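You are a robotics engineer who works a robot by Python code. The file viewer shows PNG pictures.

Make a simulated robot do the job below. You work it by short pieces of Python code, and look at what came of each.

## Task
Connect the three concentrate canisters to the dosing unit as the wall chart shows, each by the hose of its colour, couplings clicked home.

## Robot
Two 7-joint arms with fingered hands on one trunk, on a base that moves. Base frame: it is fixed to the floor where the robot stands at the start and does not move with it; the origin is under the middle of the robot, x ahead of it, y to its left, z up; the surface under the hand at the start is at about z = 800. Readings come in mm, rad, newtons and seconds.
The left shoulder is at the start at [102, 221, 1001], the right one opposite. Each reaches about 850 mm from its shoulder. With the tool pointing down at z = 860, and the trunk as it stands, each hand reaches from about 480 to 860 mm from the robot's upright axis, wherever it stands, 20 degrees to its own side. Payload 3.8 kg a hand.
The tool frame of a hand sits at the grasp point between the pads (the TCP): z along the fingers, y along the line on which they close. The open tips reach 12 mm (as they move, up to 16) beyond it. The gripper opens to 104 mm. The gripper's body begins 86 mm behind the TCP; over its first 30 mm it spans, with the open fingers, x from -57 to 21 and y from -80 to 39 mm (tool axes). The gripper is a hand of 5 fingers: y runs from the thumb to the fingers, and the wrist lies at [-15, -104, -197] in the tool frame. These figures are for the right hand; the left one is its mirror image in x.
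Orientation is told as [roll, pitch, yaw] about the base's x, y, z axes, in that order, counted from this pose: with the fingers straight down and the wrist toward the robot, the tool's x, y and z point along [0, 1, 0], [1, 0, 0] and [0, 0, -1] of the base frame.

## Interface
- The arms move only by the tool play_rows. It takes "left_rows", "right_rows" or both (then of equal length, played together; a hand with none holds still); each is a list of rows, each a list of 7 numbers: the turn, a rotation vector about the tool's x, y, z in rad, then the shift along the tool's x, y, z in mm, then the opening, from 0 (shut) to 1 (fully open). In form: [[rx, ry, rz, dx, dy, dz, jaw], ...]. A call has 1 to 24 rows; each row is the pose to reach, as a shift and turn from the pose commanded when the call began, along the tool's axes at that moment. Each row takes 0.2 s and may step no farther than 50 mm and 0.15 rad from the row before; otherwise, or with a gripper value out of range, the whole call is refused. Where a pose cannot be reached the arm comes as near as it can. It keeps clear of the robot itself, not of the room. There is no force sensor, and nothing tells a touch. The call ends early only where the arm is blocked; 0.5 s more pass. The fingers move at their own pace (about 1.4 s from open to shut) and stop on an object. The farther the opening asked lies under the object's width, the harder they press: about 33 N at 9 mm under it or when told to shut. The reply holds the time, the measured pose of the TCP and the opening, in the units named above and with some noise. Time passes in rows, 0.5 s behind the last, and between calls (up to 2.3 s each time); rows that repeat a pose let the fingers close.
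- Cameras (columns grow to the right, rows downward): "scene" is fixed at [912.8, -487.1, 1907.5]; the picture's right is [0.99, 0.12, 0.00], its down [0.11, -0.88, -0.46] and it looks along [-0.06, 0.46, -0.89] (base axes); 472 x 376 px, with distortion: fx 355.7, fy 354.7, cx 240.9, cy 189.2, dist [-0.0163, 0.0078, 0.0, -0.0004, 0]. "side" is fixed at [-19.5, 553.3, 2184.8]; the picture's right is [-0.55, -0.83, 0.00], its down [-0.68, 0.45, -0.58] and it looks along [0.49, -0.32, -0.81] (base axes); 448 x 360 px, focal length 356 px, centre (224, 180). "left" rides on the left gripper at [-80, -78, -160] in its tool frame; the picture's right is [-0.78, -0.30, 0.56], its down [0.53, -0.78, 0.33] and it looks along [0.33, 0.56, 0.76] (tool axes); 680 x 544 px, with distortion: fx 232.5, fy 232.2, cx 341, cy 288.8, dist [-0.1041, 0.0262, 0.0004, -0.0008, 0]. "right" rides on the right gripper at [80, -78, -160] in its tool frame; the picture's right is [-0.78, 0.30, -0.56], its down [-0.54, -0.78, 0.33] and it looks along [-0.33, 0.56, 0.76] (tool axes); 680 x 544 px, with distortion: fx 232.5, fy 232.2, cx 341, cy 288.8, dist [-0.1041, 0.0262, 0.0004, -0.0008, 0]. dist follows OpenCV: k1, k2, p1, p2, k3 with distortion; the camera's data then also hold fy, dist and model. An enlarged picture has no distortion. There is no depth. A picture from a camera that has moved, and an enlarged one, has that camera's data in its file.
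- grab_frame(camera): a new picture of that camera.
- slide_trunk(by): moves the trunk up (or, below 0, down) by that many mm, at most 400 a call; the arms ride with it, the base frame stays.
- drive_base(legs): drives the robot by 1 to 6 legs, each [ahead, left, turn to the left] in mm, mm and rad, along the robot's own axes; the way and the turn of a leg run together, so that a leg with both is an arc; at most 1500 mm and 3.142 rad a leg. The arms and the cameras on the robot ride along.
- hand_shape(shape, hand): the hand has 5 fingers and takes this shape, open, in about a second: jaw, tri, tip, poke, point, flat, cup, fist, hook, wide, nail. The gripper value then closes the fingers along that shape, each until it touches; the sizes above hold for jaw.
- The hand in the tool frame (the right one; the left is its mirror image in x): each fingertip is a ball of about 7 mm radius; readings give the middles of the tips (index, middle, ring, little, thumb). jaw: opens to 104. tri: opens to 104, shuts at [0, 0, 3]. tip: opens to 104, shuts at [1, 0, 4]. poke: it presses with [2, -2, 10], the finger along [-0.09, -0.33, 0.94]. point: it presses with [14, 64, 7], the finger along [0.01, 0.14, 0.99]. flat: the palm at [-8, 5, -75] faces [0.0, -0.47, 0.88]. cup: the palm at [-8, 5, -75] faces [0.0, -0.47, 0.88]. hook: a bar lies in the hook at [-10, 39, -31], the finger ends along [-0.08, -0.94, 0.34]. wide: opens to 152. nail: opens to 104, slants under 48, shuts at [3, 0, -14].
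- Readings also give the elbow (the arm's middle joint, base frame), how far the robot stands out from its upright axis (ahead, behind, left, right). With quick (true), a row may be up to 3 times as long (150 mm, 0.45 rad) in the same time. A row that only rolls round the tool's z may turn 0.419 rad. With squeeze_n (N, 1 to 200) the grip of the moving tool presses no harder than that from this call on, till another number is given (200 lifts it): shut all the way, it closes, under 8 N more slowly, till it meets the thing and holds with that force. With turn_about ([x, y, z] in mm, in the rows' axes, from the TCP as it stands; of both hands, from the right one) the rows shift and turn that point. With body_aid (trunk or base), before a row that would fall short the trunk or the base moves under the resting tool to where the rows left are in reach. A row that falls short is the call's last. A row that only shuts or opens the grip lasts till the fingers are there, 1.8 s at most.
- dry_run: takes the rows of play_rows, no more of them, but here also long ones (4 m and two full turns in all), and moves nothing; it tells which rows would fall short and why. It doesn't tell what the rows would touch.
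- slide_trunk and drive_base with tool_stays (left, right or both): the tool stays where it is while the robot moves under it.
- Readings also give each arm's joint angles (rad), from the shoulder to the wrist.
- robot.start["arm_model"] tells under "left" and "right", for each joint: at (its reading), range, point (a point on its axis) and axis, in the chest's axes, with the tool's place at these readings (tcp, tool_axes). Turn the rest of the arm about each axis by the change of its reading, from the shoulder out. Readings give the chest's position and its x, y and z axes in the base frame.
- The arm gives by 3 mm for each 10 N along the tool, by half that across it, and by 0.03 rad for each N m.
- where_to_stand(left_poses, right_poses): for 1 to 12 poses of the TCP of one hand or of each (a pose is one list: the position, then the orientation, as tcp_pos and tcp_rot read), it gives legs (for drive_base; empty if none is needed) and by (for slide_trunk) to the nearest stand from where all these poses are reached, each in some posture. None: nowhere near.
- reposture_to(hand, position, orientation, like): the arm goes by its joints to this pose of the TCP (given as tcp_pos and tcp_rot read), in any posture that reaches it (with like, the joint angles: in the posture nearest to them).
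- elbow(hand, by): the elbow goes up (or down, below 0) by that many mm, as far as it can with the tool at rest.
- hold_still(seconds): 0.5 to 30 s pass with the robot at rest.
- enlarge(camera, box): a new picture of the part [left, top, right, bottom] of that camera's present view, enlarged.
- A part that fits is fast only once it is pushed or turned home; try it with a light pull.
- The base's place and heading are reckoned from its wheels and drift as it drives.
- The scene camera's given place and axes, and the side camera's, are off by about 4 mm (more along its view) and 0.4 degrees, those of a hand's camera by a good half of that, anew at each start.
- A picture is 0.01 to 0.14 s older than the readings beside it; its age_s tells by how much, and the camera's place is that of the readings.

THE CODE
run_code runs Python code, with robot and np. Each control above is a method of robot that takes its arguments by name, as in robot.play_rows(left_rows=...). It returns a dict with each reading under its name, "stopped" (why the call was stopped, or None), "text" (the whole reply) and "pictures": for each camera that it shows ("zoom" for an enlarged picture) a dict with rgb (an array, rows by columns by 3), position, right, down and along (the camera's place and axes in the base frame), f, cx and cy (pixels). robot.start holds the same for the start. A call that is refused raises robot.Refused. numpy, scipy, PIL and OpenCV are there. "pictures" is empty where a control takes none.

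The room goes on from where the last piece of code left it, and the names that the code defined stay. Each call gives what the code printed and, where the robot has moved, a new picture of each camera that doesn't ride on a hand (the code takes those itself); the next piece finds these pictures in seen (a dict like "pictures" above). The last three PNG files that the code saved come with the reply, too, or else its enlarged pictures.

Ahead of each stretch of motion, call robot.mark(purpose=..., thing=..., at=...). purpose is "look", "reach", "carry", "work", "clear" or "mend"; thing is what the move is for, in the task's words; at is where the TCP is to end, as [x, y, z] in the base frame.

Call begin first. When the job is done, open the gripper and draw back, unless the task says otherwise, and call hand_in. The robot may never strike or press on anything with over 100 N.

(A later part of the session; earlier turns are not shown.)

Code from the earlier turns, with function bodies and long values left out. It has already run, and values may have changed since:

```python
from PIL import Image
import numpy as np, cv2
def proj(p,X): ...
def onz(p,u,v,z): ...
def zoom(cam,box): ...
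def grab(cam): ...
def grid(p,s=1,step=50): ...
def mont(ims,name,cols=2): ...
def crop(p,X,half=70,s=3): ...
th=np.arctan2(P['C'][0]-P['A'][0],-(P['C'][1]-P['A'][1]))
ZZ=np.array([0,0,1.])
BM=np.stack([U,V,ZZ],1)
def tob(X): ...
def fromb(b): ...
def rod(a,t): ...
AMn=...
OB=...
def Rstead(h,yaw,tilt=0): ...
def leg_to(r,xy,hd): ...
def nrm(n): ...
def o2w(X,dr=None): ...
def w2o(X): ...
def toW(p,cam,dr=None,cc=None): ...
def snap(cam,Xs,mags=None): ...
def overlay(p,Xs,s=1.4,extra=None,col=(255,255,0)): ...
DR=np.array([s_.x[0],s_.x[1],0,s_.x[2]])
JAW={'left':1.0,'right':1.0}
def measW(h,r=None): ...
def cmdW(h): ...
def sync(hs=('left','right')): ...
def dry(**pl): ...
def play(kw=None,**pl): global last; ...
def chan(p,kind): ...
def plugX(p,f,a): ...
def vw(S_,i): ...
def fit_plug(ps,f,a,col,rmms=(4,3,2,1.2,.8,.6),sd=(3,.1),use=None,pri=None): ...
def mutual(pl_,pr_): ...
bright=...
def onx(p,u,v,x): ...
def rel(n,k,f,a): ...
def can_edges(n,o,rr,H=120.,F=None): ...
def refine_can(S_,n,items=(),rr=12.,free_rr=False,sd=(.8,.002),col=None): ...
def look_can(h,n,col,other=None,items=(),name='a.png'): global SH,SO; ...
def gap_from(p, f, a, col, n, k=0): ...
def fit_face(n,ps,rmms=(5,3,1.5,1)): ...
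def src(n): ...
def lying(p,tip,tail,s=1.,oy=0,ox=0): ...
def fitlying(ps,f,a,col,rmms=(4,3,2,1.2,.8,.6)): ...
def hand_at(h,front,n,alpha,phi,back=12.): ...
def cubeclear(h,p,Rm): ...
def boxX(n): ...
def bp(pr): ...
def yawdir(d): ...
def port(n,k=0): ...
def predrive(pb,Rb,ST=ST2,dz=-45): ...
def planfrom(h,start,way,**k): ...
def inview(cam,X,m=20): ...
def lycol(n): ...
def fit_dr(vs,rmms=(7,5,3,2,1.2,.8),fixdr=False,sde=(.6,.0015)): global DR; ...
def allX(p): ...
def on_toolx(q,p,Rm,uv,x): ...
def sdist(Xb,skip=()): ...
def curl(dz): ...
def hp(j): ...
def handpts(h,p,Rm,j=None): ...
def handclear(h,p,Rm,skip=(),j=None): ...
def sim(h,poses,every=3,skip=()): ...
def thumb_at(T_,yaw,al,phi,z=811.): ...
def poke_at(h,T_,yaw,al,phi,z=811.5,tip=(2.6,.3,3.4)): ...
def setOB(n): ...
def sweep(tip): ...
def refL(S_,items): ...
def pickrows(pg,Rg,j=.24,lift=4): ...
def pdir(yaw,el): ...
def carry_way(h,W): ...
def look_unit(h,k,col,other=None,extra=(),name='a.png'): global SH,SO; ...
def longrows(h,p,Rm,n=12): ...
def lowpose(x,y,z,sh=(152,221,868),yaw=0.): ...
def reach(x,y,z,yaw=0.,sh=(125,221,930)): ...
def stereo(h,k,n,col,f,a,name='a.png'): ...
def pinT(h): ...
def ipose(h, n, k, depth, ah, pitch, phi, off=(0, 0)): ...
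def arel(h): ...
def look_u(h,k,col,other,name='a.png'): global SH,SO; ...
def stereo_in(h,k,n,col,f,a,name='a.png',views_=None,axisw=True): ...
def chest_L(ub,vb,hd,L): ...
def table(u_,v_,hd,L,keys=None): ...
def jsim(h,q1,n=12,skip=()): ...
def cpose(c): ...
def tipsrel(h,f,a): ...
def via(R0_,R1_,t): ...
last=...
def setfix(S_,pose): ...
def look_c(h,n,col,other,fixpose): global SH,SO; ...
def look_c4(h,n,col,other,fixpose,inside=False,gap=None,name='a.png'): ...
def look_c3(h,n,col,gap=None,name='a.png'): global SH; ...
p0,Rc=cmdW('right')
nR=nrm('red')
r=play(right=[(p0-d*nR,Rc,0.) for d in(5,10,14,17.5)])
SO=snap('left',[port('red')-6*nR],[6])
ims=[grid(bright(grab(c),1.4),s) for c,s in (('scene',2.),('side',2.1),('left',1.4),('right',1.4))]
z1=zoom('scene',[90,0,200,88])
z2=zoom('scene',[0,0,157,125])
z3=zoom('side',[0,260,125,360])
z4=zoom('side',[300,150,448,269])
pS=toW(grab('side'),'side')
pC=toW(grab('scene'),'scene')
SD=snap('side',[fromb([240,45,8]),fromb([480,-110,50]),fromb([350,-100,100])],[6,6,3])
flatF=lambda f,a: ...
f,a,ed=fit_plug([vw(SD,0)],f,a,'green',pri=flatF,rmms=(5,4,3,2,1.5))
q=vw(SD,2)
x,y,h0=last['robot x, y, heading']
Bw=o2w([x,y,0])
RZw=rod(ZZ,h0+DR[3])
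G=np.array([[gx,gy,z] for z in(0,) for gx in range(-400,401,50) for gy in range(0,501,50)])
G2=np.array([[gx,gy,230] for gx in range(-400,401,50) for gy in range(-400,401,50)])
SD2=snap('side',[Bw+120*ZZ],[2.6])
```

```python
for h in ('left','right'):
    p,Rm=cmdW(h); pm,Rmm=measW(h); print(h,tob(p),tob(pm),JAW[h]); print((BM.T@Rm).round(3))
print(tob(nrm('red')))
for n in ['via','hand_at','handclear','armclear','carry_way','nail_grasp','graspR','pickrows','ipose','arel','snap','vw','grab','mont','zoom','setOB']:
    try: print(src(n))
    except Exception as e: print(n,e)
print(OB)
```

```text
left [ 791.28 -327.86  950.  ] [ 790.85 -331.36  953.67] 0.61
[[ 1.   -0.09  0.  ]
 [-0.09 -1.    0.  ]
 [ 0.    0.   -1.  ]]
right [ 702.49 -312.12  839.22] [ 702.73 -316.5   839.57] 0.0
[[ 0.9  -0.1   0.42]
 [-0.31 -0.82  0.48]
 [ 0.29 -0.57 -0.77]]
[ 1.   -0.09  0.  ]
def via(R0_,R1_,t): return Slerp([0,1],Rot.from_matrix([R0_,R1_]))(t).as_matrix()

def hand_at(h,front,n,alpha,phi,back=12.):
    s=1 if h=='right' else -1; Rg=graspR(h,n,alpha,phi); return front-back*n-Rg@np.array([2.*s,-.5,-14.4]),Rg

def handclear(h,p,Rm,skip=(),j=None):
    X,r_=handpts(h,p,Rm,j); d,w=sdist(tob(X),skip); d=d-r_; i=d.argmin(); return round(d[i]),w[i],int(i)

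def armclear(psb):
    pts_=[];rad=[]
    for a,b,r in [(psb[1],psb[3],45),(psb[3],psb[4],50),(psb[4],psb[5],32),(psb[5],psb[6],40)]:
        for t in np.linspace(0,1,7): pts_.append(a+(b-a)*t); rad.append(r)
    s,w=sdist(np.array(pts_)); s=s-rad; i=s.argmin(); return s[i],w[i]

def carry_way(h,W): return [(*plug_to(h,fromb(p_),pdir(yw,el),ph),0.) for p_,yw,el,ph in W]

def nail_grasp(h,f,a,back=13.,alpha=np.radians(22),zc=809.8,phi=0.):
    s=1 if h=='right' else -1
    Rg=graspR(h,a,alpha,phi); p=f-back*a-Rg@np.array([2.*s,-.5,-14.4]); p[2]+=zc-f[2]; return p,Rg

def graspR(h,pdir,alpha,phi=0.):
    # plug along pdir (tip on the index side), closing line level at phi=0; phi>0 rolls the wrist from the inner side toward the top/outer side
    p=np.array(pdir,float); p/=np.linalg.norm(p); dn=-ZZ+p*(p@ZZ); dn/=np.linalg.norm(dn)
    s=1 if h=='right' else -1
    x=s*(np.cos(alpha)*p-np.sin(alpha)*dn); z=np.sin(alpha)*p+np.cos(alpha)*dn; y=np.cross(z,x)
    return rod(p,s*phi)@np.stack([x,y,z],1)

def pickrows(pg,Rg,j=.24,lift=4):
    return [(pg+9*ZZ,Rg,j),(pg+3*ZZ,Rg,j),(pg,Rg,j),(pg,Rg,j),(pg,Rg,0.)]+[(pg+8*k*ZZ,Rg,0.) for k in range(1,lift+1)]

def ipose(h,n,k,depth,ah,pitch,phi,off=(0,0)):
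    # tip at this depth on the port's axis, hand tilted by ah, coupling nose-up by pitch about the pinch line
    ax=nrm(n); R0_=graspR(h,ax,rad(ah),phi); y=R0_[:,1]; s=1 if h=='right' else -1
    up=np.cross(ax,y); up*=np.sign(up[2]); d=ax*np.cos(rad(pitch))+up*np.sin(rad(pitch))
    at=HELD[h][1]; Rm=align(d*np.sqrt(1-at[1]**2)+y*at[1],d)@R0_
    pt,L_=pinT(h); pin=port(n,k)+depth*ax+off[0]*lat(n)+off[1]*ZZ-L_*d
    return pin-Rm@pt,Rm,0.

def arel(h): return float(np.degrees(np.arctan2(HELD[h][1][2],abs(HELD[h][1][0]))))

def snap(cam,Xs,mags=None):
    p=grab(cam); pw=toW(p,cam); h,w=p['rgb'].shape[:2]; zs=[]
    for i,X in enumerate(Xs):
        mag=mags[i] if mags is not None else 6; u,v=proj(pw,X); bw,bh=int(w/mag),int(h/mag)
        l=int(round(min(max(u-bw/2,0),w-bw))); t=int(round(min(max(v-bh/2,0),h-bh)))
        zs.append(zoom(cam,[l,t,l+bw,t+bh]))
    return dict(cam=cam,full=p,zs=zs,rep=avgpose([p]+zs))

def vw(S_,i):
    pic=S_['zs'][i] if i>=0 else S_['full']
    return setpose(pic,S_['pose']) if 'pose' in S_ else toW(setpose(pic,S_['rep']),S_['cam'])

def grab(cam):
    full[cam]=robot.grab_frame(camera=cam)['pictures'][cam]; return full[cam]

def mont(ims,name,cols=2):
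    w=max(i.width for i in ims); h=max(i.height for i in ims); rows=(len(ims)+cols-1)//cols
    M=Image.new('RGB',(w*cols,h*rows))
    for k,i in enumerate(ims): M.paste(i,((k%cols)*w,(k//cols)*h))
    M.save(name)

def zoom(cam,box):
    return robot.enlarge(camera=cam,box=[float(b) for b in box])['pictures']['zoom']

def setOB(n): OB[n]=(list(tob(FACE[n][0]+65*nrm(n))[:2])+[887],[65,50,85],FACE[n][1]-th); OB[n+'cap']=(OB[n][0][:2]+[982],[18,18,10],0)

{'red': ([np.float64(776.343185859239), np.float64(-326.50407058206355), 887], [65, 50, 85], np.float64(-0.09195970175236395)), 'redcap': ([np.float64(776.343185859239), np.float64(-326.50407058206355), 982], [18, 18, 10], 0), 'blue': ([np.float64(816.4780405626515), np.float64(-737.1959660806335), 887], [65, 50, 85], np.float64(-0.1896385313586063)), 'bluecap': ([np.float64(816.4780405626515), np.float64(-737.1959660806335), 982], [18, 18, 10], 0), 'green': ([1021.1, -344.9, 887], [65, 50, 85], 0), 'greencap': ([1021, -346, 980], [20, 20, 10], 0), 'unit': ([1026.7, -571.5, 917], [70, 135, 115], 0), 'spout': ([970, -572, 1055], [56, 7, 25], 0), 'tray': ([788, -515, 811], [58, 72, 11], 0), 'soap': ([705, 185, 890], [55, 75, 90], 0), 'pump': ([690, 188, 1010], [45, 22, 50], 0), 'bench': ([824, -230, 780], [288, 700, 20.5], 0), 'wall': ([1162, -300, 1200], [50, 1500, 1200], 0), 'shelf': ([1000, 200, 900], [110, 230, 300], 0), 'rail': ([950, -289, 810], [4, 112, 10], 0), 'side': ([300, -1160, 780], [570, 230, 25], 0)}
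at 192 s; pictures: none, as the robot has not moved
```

```python
pr,Rr_=cmdW('right'); pl_,Rl_=cmdW('left'); plm,_=measW('left')
p1=pr+3*nrm('red')
wr=[(p1-28*Rr_[:,2],Rr_,.28),(fromb([640,-345,935]),Rr_,.28)]
rr=[(p1,Rr_,0.),(p1,Rr_,.28)]+planfrom('right',(p1,Rr_,.28),wr,vmax=30,n=7)
pl1=(pl_+plm)/2
ll=[(pl1,Rl_,.61),(pl1,Rl_,.86)]+planfrom('left',(pl1,Rl_,.86),[(pl1+60*ZZ,Rl_,.86),(pl1+105*ZZ+fromb([-10,25,0]),Rl_,.86)],vmax=30,n=7)
sim('right',rr,2); sim('left',ll,2,skip=('red',))
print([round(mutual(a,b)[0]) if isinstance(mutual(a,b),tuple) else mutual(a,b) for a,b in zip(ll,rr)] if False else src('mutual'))
dry(left=ll,right=rr)
```

```text
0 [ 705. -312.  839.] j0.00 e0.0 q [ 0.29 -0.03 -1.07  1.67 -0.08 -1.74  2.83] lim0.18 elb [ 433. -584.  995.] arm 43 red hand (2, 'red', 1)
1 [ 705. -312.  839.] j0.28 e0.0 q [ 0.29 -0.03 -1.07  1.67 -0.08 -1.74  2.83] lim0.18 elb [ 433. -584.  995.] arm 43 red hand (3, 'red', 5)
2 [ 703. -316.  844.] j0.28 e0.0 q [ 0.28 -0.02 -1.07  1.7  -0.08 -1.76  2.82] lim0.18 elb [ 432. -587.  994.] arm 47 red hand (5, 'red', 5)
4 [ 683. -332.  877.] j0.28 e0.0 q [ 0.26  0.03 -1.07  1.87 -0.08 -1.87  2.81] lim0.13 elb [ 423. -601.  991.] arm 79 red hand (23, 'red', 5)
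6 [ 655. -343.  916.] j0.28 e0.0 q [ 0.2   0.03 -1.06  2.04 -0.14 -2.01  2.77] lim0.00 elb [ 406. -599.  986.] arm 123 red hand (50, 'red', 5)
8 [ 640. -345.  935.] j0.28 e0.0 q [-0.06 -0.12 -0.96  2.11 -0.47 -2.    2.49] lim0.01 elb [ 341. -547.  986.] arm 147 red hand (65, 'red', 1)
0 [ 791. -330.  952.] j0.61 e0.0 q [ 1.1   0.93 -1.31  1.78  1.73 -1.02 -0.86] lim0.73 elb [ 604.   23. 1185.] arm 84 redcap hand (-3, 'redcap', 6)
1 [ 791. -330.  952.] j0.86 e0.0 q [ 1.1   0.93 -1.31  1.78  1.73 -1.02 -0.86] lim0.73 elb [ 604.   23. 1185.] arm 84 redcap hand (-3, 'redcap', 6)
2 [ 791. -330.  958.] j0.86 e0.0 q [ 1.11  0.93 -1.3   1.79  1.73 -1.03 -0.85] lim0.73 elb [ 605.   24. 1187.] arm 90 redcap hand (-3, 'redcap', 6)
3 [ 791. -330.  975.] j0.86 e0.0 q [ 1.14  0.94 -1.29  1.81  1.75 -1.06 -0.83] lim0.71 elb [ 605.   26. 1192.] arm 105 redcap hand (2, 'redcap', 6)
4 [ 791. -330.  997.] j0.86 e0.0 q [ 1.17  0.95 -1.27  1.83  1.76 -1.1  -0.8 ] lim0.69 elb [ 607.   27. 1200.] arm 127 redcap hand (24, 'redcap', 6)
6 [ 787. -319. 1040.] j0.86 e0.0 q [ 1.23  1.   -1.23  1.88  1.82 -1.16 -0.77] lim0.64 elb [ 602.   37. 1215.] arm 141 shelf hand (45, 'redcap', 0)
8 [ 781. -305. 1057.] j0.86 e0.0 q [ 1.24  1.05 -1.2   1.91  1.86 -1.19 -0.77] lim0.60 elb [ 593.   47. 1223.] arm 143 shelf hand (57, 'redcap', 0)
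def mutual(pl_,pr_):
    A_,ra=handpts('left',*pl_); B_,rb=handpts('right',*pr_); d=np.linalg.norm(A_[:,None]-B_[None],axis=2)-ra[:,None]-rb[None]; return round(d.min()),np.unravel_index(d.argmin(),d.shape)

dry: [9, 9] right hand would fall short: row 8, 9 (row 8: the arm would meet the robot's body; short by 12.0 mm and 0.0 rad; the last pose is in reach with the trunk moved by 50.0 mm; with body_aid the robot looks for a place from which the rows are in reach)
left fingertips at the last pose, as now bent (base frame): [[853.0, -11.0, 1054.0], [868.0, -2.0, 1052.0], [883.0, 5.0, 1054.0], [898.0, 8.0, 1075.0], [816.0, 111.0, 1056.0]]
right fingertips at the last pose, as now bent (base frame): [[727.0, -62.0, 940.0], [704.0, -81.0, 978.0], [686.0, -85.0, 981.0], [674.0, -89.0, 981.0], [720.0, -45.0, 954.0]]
at 192 s; pictures: scene, side
```

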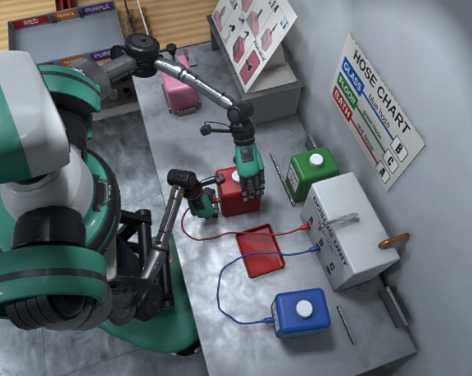

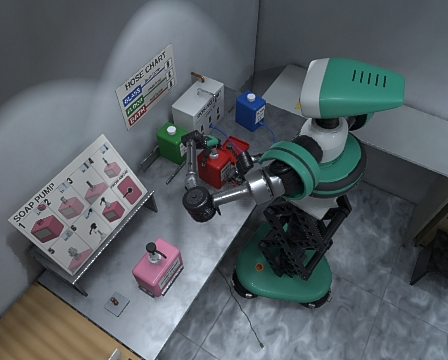

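```python
Rend=via(Rr_,Rstead('right',0) if False else Rr_,0)
wr=[(p1-28*Rr_[:,2],Rr_,.28),(fromb([680,-385,930]),Rr_,.28)]
rr=[(p1,Rr_,0.),(p1,Rr_,.28)]+planfrom('right',(p1,Rr_,.28),wr,vmax=30,n=7)
sim('right',rr,2)
print([mutual(a,b)[0] for a,b in zip(ll,rr)])
r=dry(left=ll,right=rr)
if 'short' not in r['text'].split('\n')[0]:
    robot.mark(purpose='clear',thing='red hose coupling and red canister',at=[float(x) for x in w2o(rr[-1][0])])
    play(left=ll,right=rr)
```

```text
0 [ 705. -312.  839.] j0.00 e0.0 q [ 0.29 -0.03 -1.07  1.67 -0.08 -1.74  2.83] lim0.18 elb [ 433. -584.  995.] arm 43 red hand (2, 'red', 1)
1 [ 705. -312.  839.] j0.28 e0.0 q [ 0.29 -0.03 -1.07  1.67 -0.08 -1.74  2.83] lim0.18 elb [ 433. -584.  995.] arm 43 red hand (3, 'red', 5)
2 [ 703. -315.  844.] j0.28 e0.0 q [ 0.28 -0.02 -1.07  1.7  -0.08 -1.76  2.82] lim0.18 elb [ 432. -587.  994.] arm 47 red hand (5, 'red', 5)
4 [ 689. -337.  877.] j0.28 e0.0 q [ 0.27  0.04 -1.05  1.87 -0.07 -1.86  2.8 ] lim0.14 elb [ 425. -604.  991.] arm 73 red hand (17, 'red', 5)
6 [ 681. -368.  913.] j0.28 e0.0 q [ 0.26  0.1  -1.01  2.04 -0.04 -1.98  2.76] lim0.03 elb [ 423. -623.  991.] arm 103 red hand (22, 'red', 5)
8 [ 680. -385.  930.] j0.28 e0.0 q [ 0.13  0.03 -0.88  2.11 -0.2  -2.01  2.56] lim0.00 elb [ 389. -598.  983.] arm 119 red hand (24, 'red', 5)
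[31, 31, 33, 41, 49, 58, 70, 80, 84]
dry: [9, 9] every row is in reach
left fingertips at the last pose, as now bent (base frame): [[853.0, -11.0, 1054.0], [868.0, -2.0, 1052.0], [883.0, 5.0, 1054.0], [898.0, 8.0, 1075.0], [816.0, 111.0, 1056.0]]
right fingertips at the last pose, as now bent (base frame): [[780.0, -81.0, 935.0], [757.0, -101.0, 973.0], [740.0, -105.0, 976.0], [727.0, -109.0, 976.0], [773.0, -65.0, 949.0]]
left t 195.2 bench [ 780.59 -308.62 1054.87] err [-0.47 -4.01 -1.97] rot err mrad [5.16 1.54 2.23] w 131.8 q [1.255, 1.035, -1.216, 1.906, 1.848, -1.192, -0.759] elbow [ 594.7    43.84 1224.37]
right t 195.2 bench [ 676.98 -388.3   928.27] err [-3.02 -3.3  -1.73] rot err mrad [0.76 1.35 5.31] w 29.4 q [0.115, 0.035, -0.88, 2.119, -0.202, -2.005, 2.555] elbow [ 386.73 -603.13  983.97]
chest [459.1, -206.1, 1275.5] [0.9554, 0.2933, -0.0339] ["left joints allow a turn about the tool's z of: [2.618, -3.316]", "right joints allow a turn about the tool's z of: [0.0, -6.283]"]
at 195 s; pictures: scene, side
```

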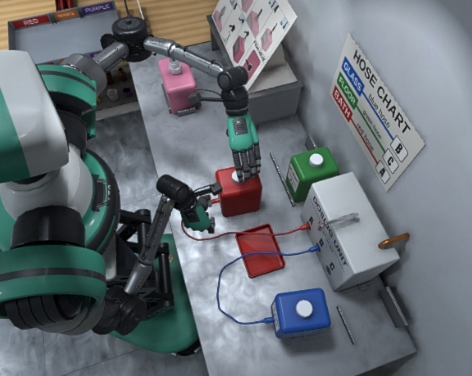

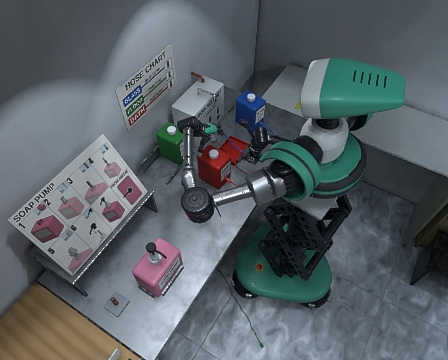

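```python
sync()
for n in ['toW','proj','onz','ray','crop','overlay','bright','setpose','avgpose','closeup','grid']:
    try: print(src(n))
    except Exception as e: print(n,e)
z1=zoom('scene',[170,150,350,340]); z2=zoom('side',[190,240,340,360]); z3=zoom('side',[235,315,290,359])
mont([Image.fromarray(z['rgb']) for z in (z1,z2,z3)],'a.png',cols=2)
```

```text
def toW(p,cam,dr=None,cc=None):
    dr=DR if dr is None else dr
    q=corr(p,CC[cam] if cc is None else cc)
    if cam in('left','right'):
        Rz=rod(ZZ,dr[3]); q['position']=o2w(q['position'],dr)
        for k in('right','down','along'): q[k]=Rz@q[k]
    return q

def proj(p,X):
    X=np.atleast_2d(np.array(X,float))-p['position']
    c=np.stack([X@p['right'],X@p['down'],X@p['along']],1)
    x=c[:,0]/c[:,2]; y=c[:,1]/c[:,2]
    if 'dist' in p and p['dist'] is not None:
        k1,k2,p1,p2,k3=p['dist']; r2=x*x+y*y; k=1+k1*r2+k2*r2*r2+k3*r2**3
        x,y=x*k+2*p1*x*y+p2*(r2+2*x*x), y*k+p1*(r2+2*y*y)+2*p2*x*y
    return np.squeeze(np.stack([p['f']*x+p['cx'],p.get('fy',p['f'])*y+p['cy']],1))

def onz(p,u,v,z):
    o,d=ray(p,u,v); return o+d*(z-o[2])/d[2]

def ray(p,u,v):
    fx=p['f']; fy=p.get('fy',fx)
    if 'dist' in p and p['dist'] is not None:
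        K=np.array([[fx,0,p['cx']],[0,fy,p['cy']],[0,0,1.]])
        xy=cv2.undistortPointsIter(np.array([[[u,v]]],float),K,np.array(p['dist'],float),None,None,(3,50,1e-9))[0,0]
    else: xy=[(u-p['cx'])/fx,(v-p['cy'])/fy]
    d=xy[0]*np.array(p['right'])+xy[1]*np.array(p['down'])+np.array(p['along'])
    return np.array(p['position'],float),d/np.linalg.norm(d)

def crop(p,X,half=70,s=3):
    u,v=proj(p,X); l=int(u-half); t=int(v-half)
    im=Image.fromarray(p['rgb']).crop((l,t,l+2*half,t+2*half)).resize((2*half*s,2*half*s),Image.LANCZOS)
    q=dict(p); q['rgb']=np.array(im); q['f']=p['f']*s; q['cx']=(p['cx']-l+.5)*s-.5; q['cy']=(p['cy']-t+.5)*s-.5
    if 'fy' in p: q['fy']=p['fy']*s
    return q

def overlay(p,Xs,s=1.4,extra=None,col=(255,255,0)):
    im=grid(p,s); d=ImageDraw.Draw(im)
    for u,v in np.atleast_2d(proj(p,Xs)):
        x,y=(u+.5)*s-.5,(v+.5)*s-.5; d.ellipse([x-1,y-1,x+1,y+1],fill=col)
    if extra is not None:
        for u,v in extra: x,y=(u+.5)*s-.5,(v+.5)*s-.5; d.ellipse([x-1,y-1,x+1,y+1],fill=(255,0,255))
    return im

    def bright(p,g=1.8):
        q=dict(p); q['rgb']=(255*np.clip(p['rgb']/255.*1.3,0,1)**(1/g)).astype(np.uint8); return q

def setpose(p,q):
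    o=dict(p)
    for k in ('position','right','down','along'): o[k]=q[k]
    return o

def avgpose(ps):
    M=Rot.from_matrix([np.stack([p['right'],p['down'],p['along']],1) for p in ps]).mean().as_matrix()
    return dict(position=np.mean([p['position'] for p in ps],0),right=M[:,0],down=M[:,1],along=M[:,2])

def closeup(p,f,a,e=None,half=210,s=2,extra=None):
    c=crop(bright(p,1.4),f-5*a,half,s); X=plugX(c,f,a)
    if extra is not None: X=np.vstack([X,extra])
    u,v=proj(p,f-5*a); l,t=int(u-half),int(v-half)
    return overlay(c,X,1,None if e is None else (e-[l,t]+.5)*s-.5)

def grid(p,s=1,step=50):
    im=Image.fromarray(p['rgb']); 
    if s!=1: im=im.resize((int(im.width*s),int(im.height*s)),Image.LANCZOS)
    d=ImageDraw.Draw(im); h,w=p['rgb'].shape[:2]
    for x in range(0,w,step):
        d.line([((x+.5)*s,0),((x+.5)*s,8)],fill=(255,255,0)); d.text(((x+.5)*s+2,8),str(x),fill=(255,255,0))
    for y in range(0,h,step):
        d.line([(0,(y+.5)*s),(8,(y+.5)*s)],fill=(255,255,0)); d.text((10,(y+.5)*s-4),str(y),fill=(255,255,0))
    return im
at 195 s; pictures: a.png
```

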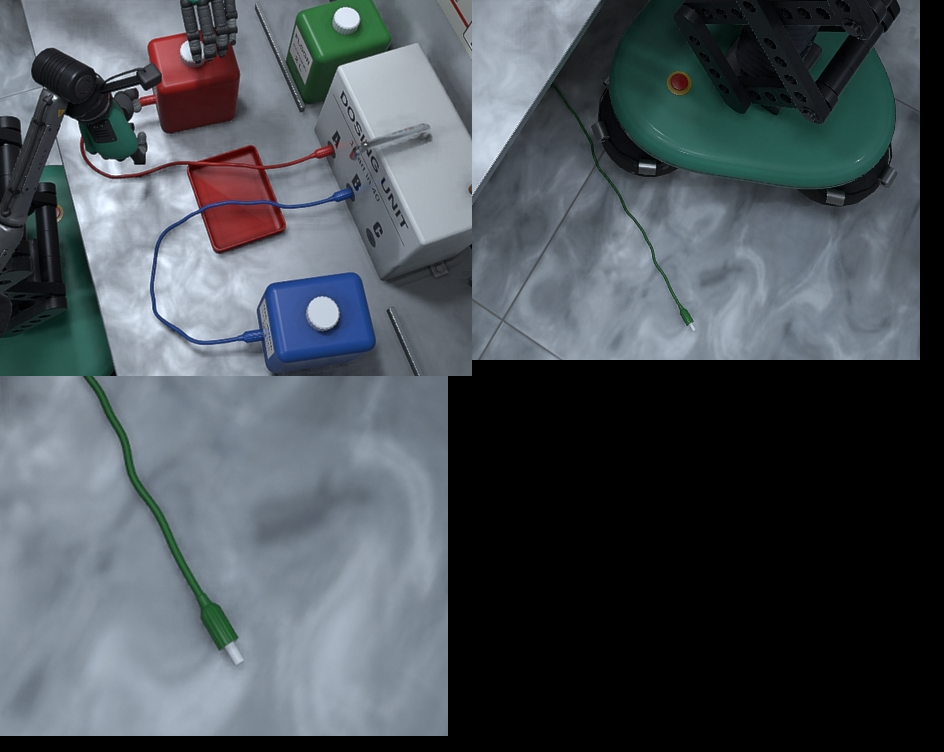

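```python
def basepose(r=None):
    r=r or last; x,y,h0=r['robot x, y, heading']; return tob(o2w([x,y,0]))[:2],h0+DR[3]-th
def leg_b(ub,vb,hd,r=None):
    r=r or last; return leg_to(r,w2o(fromb([ub,vb,0])),hd+th-DR[3])
print(basepose(),th)
lg=leg_b(50,-380,-0.134); print(lg)
pR=measW('right')[0]; pL=measW('left')[0]
robot.mark(purpose='mend',thing='green hose on the floor',at=[float(x) for x in w2o(pL+fromb([-300,7,0]))])
last=robot.drive_base(legs=[lg]); sync(); print(last['text']); print(basepose())
```

```text
(array([ 349.73, -386.65]), np.float64(-0.13361401632063202)) 0.4351484522322798
[-297.9403763109631, -33.39979848493077, -0.00038598367936798494]
time_s: 197.7
left_tcp_pos: [562.0, -70.4, 1056.7]
left_tcp_rot: [-0.004, 0.005, -1.233]
left_gripper_width: 131.8
left_shape: wide
left_fingertips: [[-6.5, 71.8, -5.9], [10.5, 72.6, -3.9], [28.2, 72.3, -8.1], [42.8, 69.1, -28.9], [0.1, -72.8, -6.4]]
left_joint angles: [1.255, 1.033, -1.216, 1.906, 1.848, -1.192, -0.759]
left_elbow: [248.8, 171.7, 1224.5]
right_tcp_pos: [501.6, -184.7, 930.4]
right_tcp_rot: [0.367, 0.601, -1.26]
right_gripper_width: 29.4
right_shape: nail
right_fingertips: [[1.3, 21.4, -12.9], [-9.4, -3.5, -46.8], [-24.7, -7.4, -54.2], [-35.7, -8.0, -61.4], [1.6, -21.5, -14.7]]
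right_joint angles: [0.117, 0.035, -0.881, 2.117, -0.204, -2.005, 2.557]
right_elbow: [325.2, -499.2, 983.2]
trunk travel left (down, up): [-346.0, 111.0]
robot x, y, heading: [203.7, -318.2, 0.298]
stands out: [479.0, 339.0, 532.0, 322.0]
chest position: [184.6, -324.0, 1274.3]
chest axes: [[0.9557, 0.2926, -0.0327], [-0.2928, 0.9562, -0.0002], [0.0312, 0.0098, 0.9995]]
(array([  51.43, -378.23]), np.float64(-0.13161401632063202))
at 198 s; pictures: scene, side
```

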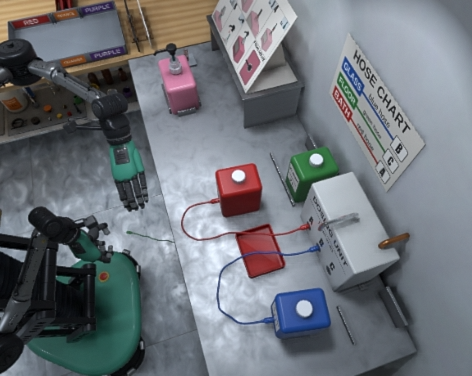

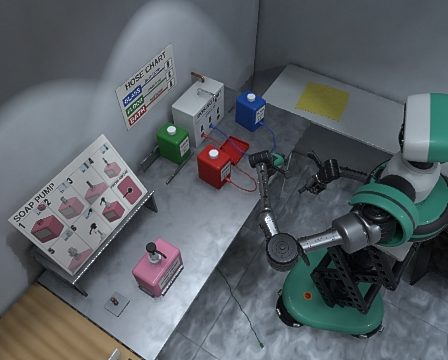

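```python
robot.mark(purpose='mend',thing='green hose on the floor (shape the left hand to fork its coupling)',at=[float(x) for x in last['left_tcp_pos']])
last=robot.hand_shape(shape='cup',hand='left'); JAW['left']=1.; sync()
FT={}
FT['cup',1.]=np.array(last['left_fingertips']); print(last['text'])
T=FT['cup',1.]; print('gaps',np.linalg.norm(np.diff(T[:4],axis=0),axis=1)-14,'from wrist',np.linalg.norm(T-[15,-104,-197],axis=1))
p=grab('left'); a=Image.fromarray(bright(p,1.4)['rgb']); z=zoom('scene',[90,130,180,220]); p2=grab('right')
mont([a,Image.fromarray(bright(z,1.3)['rgb']),Image.fromarray(bright(p2,1.4)['rgb'])],'a.png')
```

```text
time_s: 198.6
left_tcp_pos: [564.5, -69.0, 1055.3]
left_tcp_rot: [-0.004, 0.008, -1.232]
left_gripper_width: 58.8
left_shape: cup
left_fingertips: [[-18.6, 96.9, -26.2], [8.7, 110.3, -23.5], [37.1, 98.6, -26.3], [59.6, 74.7, -35.6], [-59.1, 35.8, -32.9]]
left_joint angles: [1.255, 1.035, -1.216, 1.906, 1.848, -1.192, -0.757]
left_elbow: [248.8, 171.7, 1224.5]
right_tcp_pos: [501.5, -183.6, 930.2]
right_tcp_rot: [0.367, 0.601, -1.26]
right_gripper_width: 29.4
right_shape: nail
right_fingertips: [[1.3, 21.4, -12.9], [-9.4, -3.5, -46.8], [-24.7, -7.4, -54.2], [-35.7, -8.0, -61.4], [1.6, -21.5, -14.7]]
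right_joint angles: [0.117, 0.035, -0.881, 2.117, -0.204, -2.005, 2.557]
right_elbow: [325.1, -496.1, 985.4]
trunk travel left (down, up): [-346.0, 111.0]
robot x, y, heading: [204.1, -318.1, 0.298]
stands out: [487.0, 339.0, 532.0, 322.0]
chest position: [185.7, -323.6, 1276.1]
chest axes: [[0.9556, 0.2926, -0.0341], [-0.2927, 0.9562, -0.0001], [0.0326, 0.01, 0.9994]]
gaps [16.53 16.84 20.12] from wrist [265.82 275.8  265.85 244.89 227.96]
at 199 s; pictures: scene, side, a.png
```

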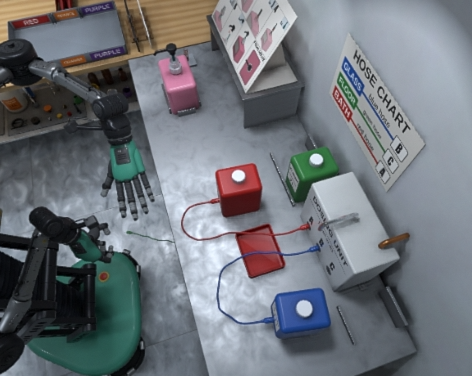

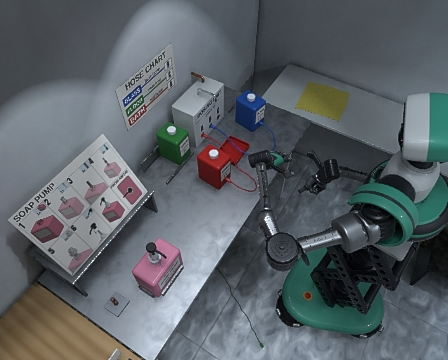

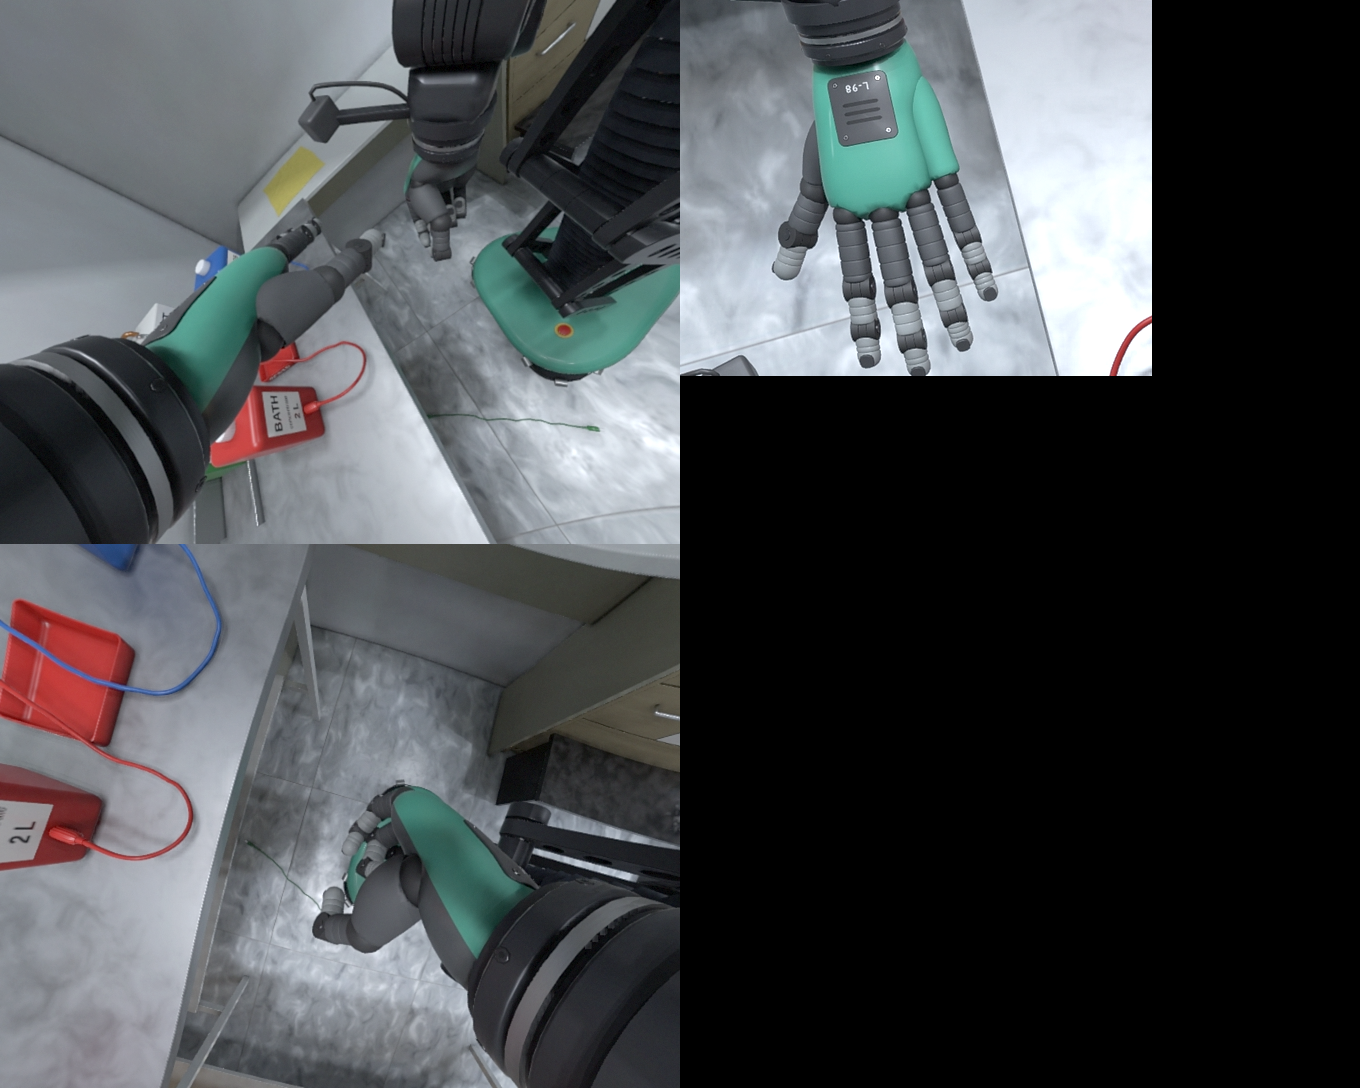

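```python
def jawto(h,j,n=1,kw=None):
    global last
    last=robot.play_rows(**{h+'_rows':[[0,0,0,0,0,0,j]]*n},**(kw or {})); JAW[h]=j
    T=np.array(last[h+'_fingertips']); FT[last[h+'_shape'],j]=T
    print(last[h+'_shape'],j,'t',last['time_s'],'w',last[h+'_gripper_width'],T.tolist()); print('   gaps',np.linalg.norm(np.diff(T[:4],axis=0),axis=1)-14,'from wrist',np.linalg.norm(T-[15,-104,-197],axis=1))
ims=[]
for j in (.75,.4,0.):
    jawto('left',j)
    ims.append(Image.fromarray(bright(zoom('scene',[90,140,170,220]),1.3)['rgb'])); ims.append(Image.fromarray(bright(zoom('left',[220,150,440,330]),1.5)['rgb']))
mont(ims,'a.png')
```

```text
cup 0.75 t 200.9 w 49.9 [[-19.2, 92.1, -20.2], [9.8, 103.3, -14.5], [36.7, 93.7, -19.8], [62.5, 70.7, -32.8], [-53.0, 41.3, -34.4]]
   gaps [17.61 15.05 22.93] from wrist [266.24 276.24 266.38 244.41 228.42]
cup 0.4 t 202.4 w 27.7 [[-16.9, 80.9, -11.6], [9.4, 90.3, -2.5], [35.5, 80.9, -10.2], [60.0, 60.8, -23.4], [-53.0, 41.3, -34.4]]
   gaps [15.37 14.79 20.33] from wrist [263.78 274.98 263.63 243.56 228.42]
cup 0.0 t 204.3 w 0.0 [[-8.8, 22.7, -0.7], [8.7, 109.1, -23.3], [28.6, 16.1, -0.8], [47.4, 11.3, -17.7], [-54.3, 40.9, -35.0]]
   gaps [77.01 83.73 11.73] from wrist [234.85 275.   230.44 215.62 228.13]
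at 205 s; pictures: scene, side, a.png
```

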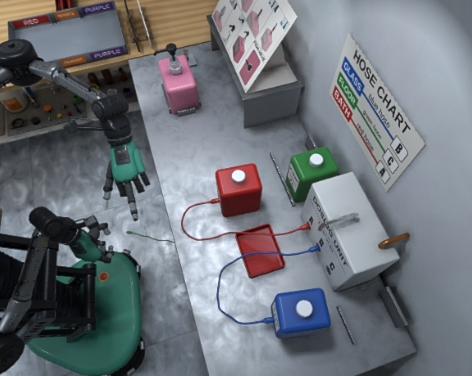

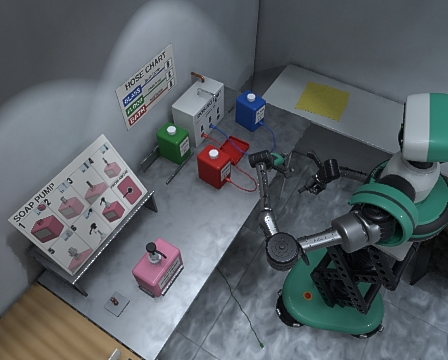

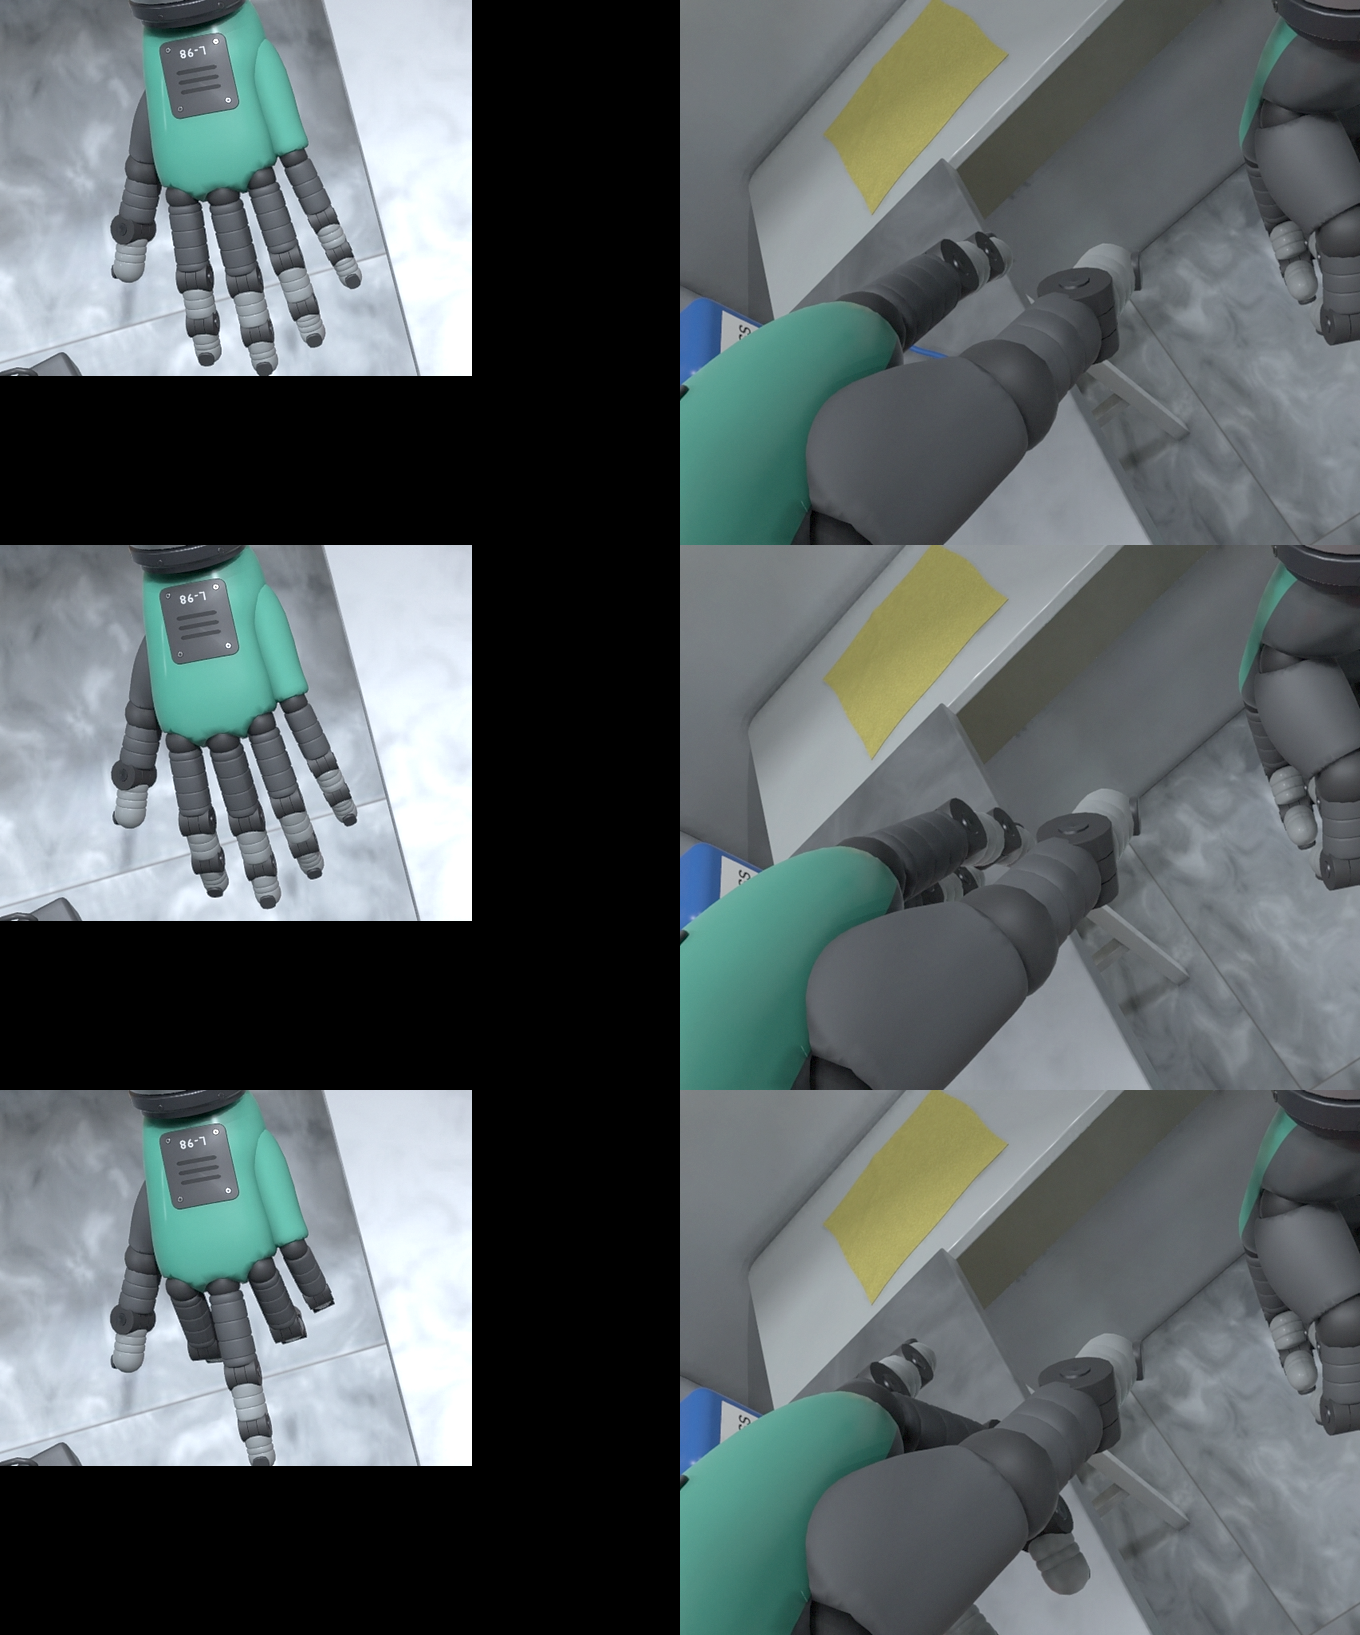

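```python
last=robot.hand_shape(shape='flat',hand='left'); JAW['left']=1.; sync()
T=FT['flat',1.]=np.array(last['left_fingertips']); print(last['time_s'],last['left_gripper_width'],T.tolist()); print('gaps',np.linalg.norm(np.diff(T[:4],axis=0),axis=1)-14,'from wrist',np.linalg.norm(T-[15,-104,-197],axis=1))
ims=[Image.fromarray(bright(zoom('scene',[92,150,172,228]),1.3)['rgb']),Image.fromarray(bright(zoom('left',[220,150,440,330]),1.5)['rgb']),Image.fromarray(bright(zoom('side',[250,135,310,195]),1.5)['rgb'])]
mont(ims,'a.png')
```

```text
207.6 96.0 [[-10.3, 91.1, -18.7], [10.1, 102.7, -15.4], [32.7, 93.4, -19.7], [54.1, 69.8, -30.2], [-41.3, 56.3, -46.0]]
gaps [ 9.7  10.81 19.54] from wrist [265.51 275.19 265.92 244.04 227.3 ]
at 208 s; pictures: scene, side, a.png
```

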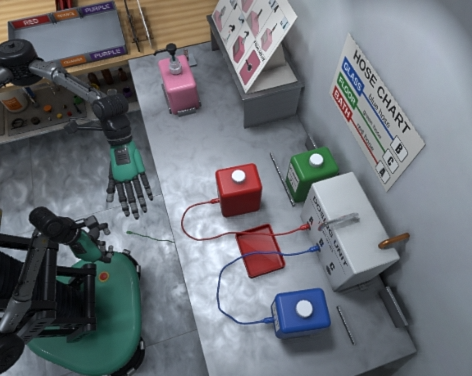

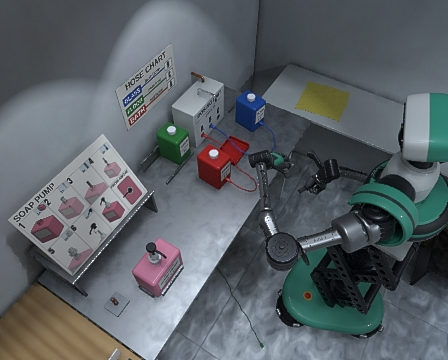

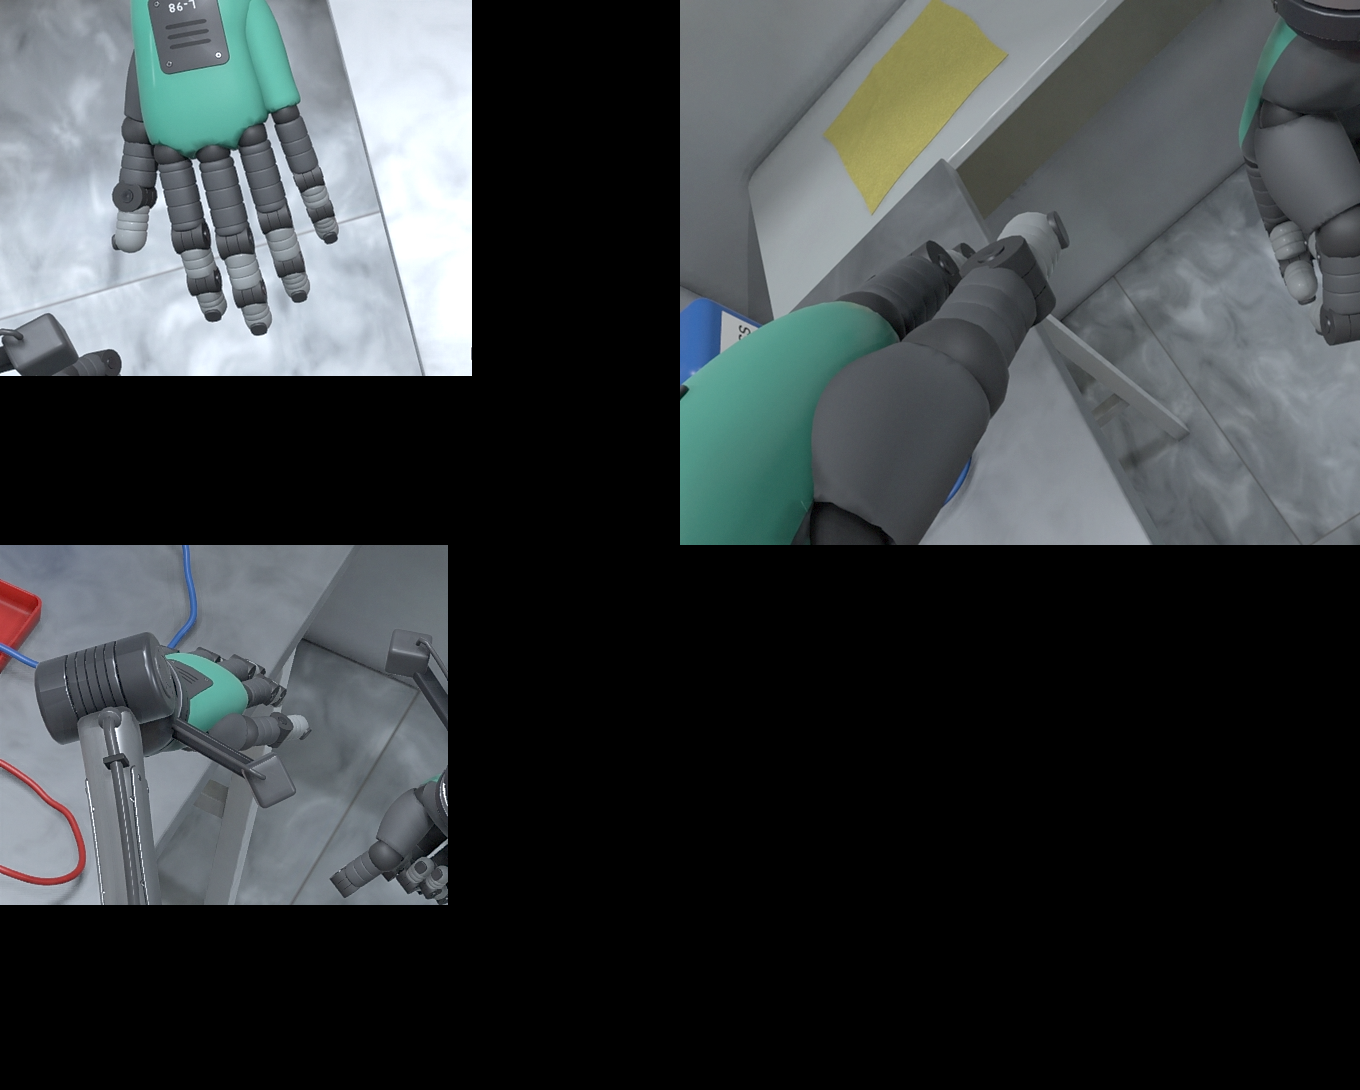

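```python
def rob2b(x,y,z,st):
    return np.array([st[0],st[1],0])+rod(ZZ,st[2])@np.array([x,y,z],float)
def circ(st,r,z=0): return np.array([fromb(rob2b(r*np.cos(a),r*np.sin(a),z,st)) for a in np.linspace(0,2*np.pi,90)])
b,hd=basepose(); st0=(b[0],b[1],hd); stA=(-175,10,-0.497)
ims=[]
for cam in ('side','scene','left','right'):
    p=toW(grab(cam),cam); X=np.vstack([circ(st0,330),circ(stA,350),[fromb([237.6,49.3,8])]])
    X=X[(X-p['position'])@p['along']>0.45*np.linalg.norm(X-p['position'],axis=1)]
    ims.append(overlay(bright(p,1.3),X,1.5 if cam in('side','scene') else 1.0))
mont(ims,'a.png')
print(AMn['left']['rng'],AMn['left']['pt'],AMn['left']['ax'],AMn['left']['at'])
```

```text
[[-1.15  2.97]
 [-0.4   2.57]
 [-2.57  2.57]
 [ 0.03  2.51]
 [-2.86  2.86]
 [-2.01  2.01]
 [-3.    3.  ]] [[ 39.6 152.    0.2]
 [ 39.6 221.    0.2]
 [ 79.6 299.    1.1]
 [180.  476.8  31.8]
 [206.6 462.4 136.5]
 [231.2 380.  342.3]
 [276.8 380.1 311.5]] [[ 0.   -1.   -0.  ]
 [-0.02 -0.    1.  ]
 [-0.46 -0.89 -0.01]
 [ 0.86 -0.44 -0.28]
 [-0.11  0.37 -0.92]
 [-0.23 -0.91 -0.34]
 [-0.83 -0.    0.56]] [ 1.59  1.1  -0.3   1.84  1.27 -2.01  0.42]
at 208 s; pictures: a.png
```

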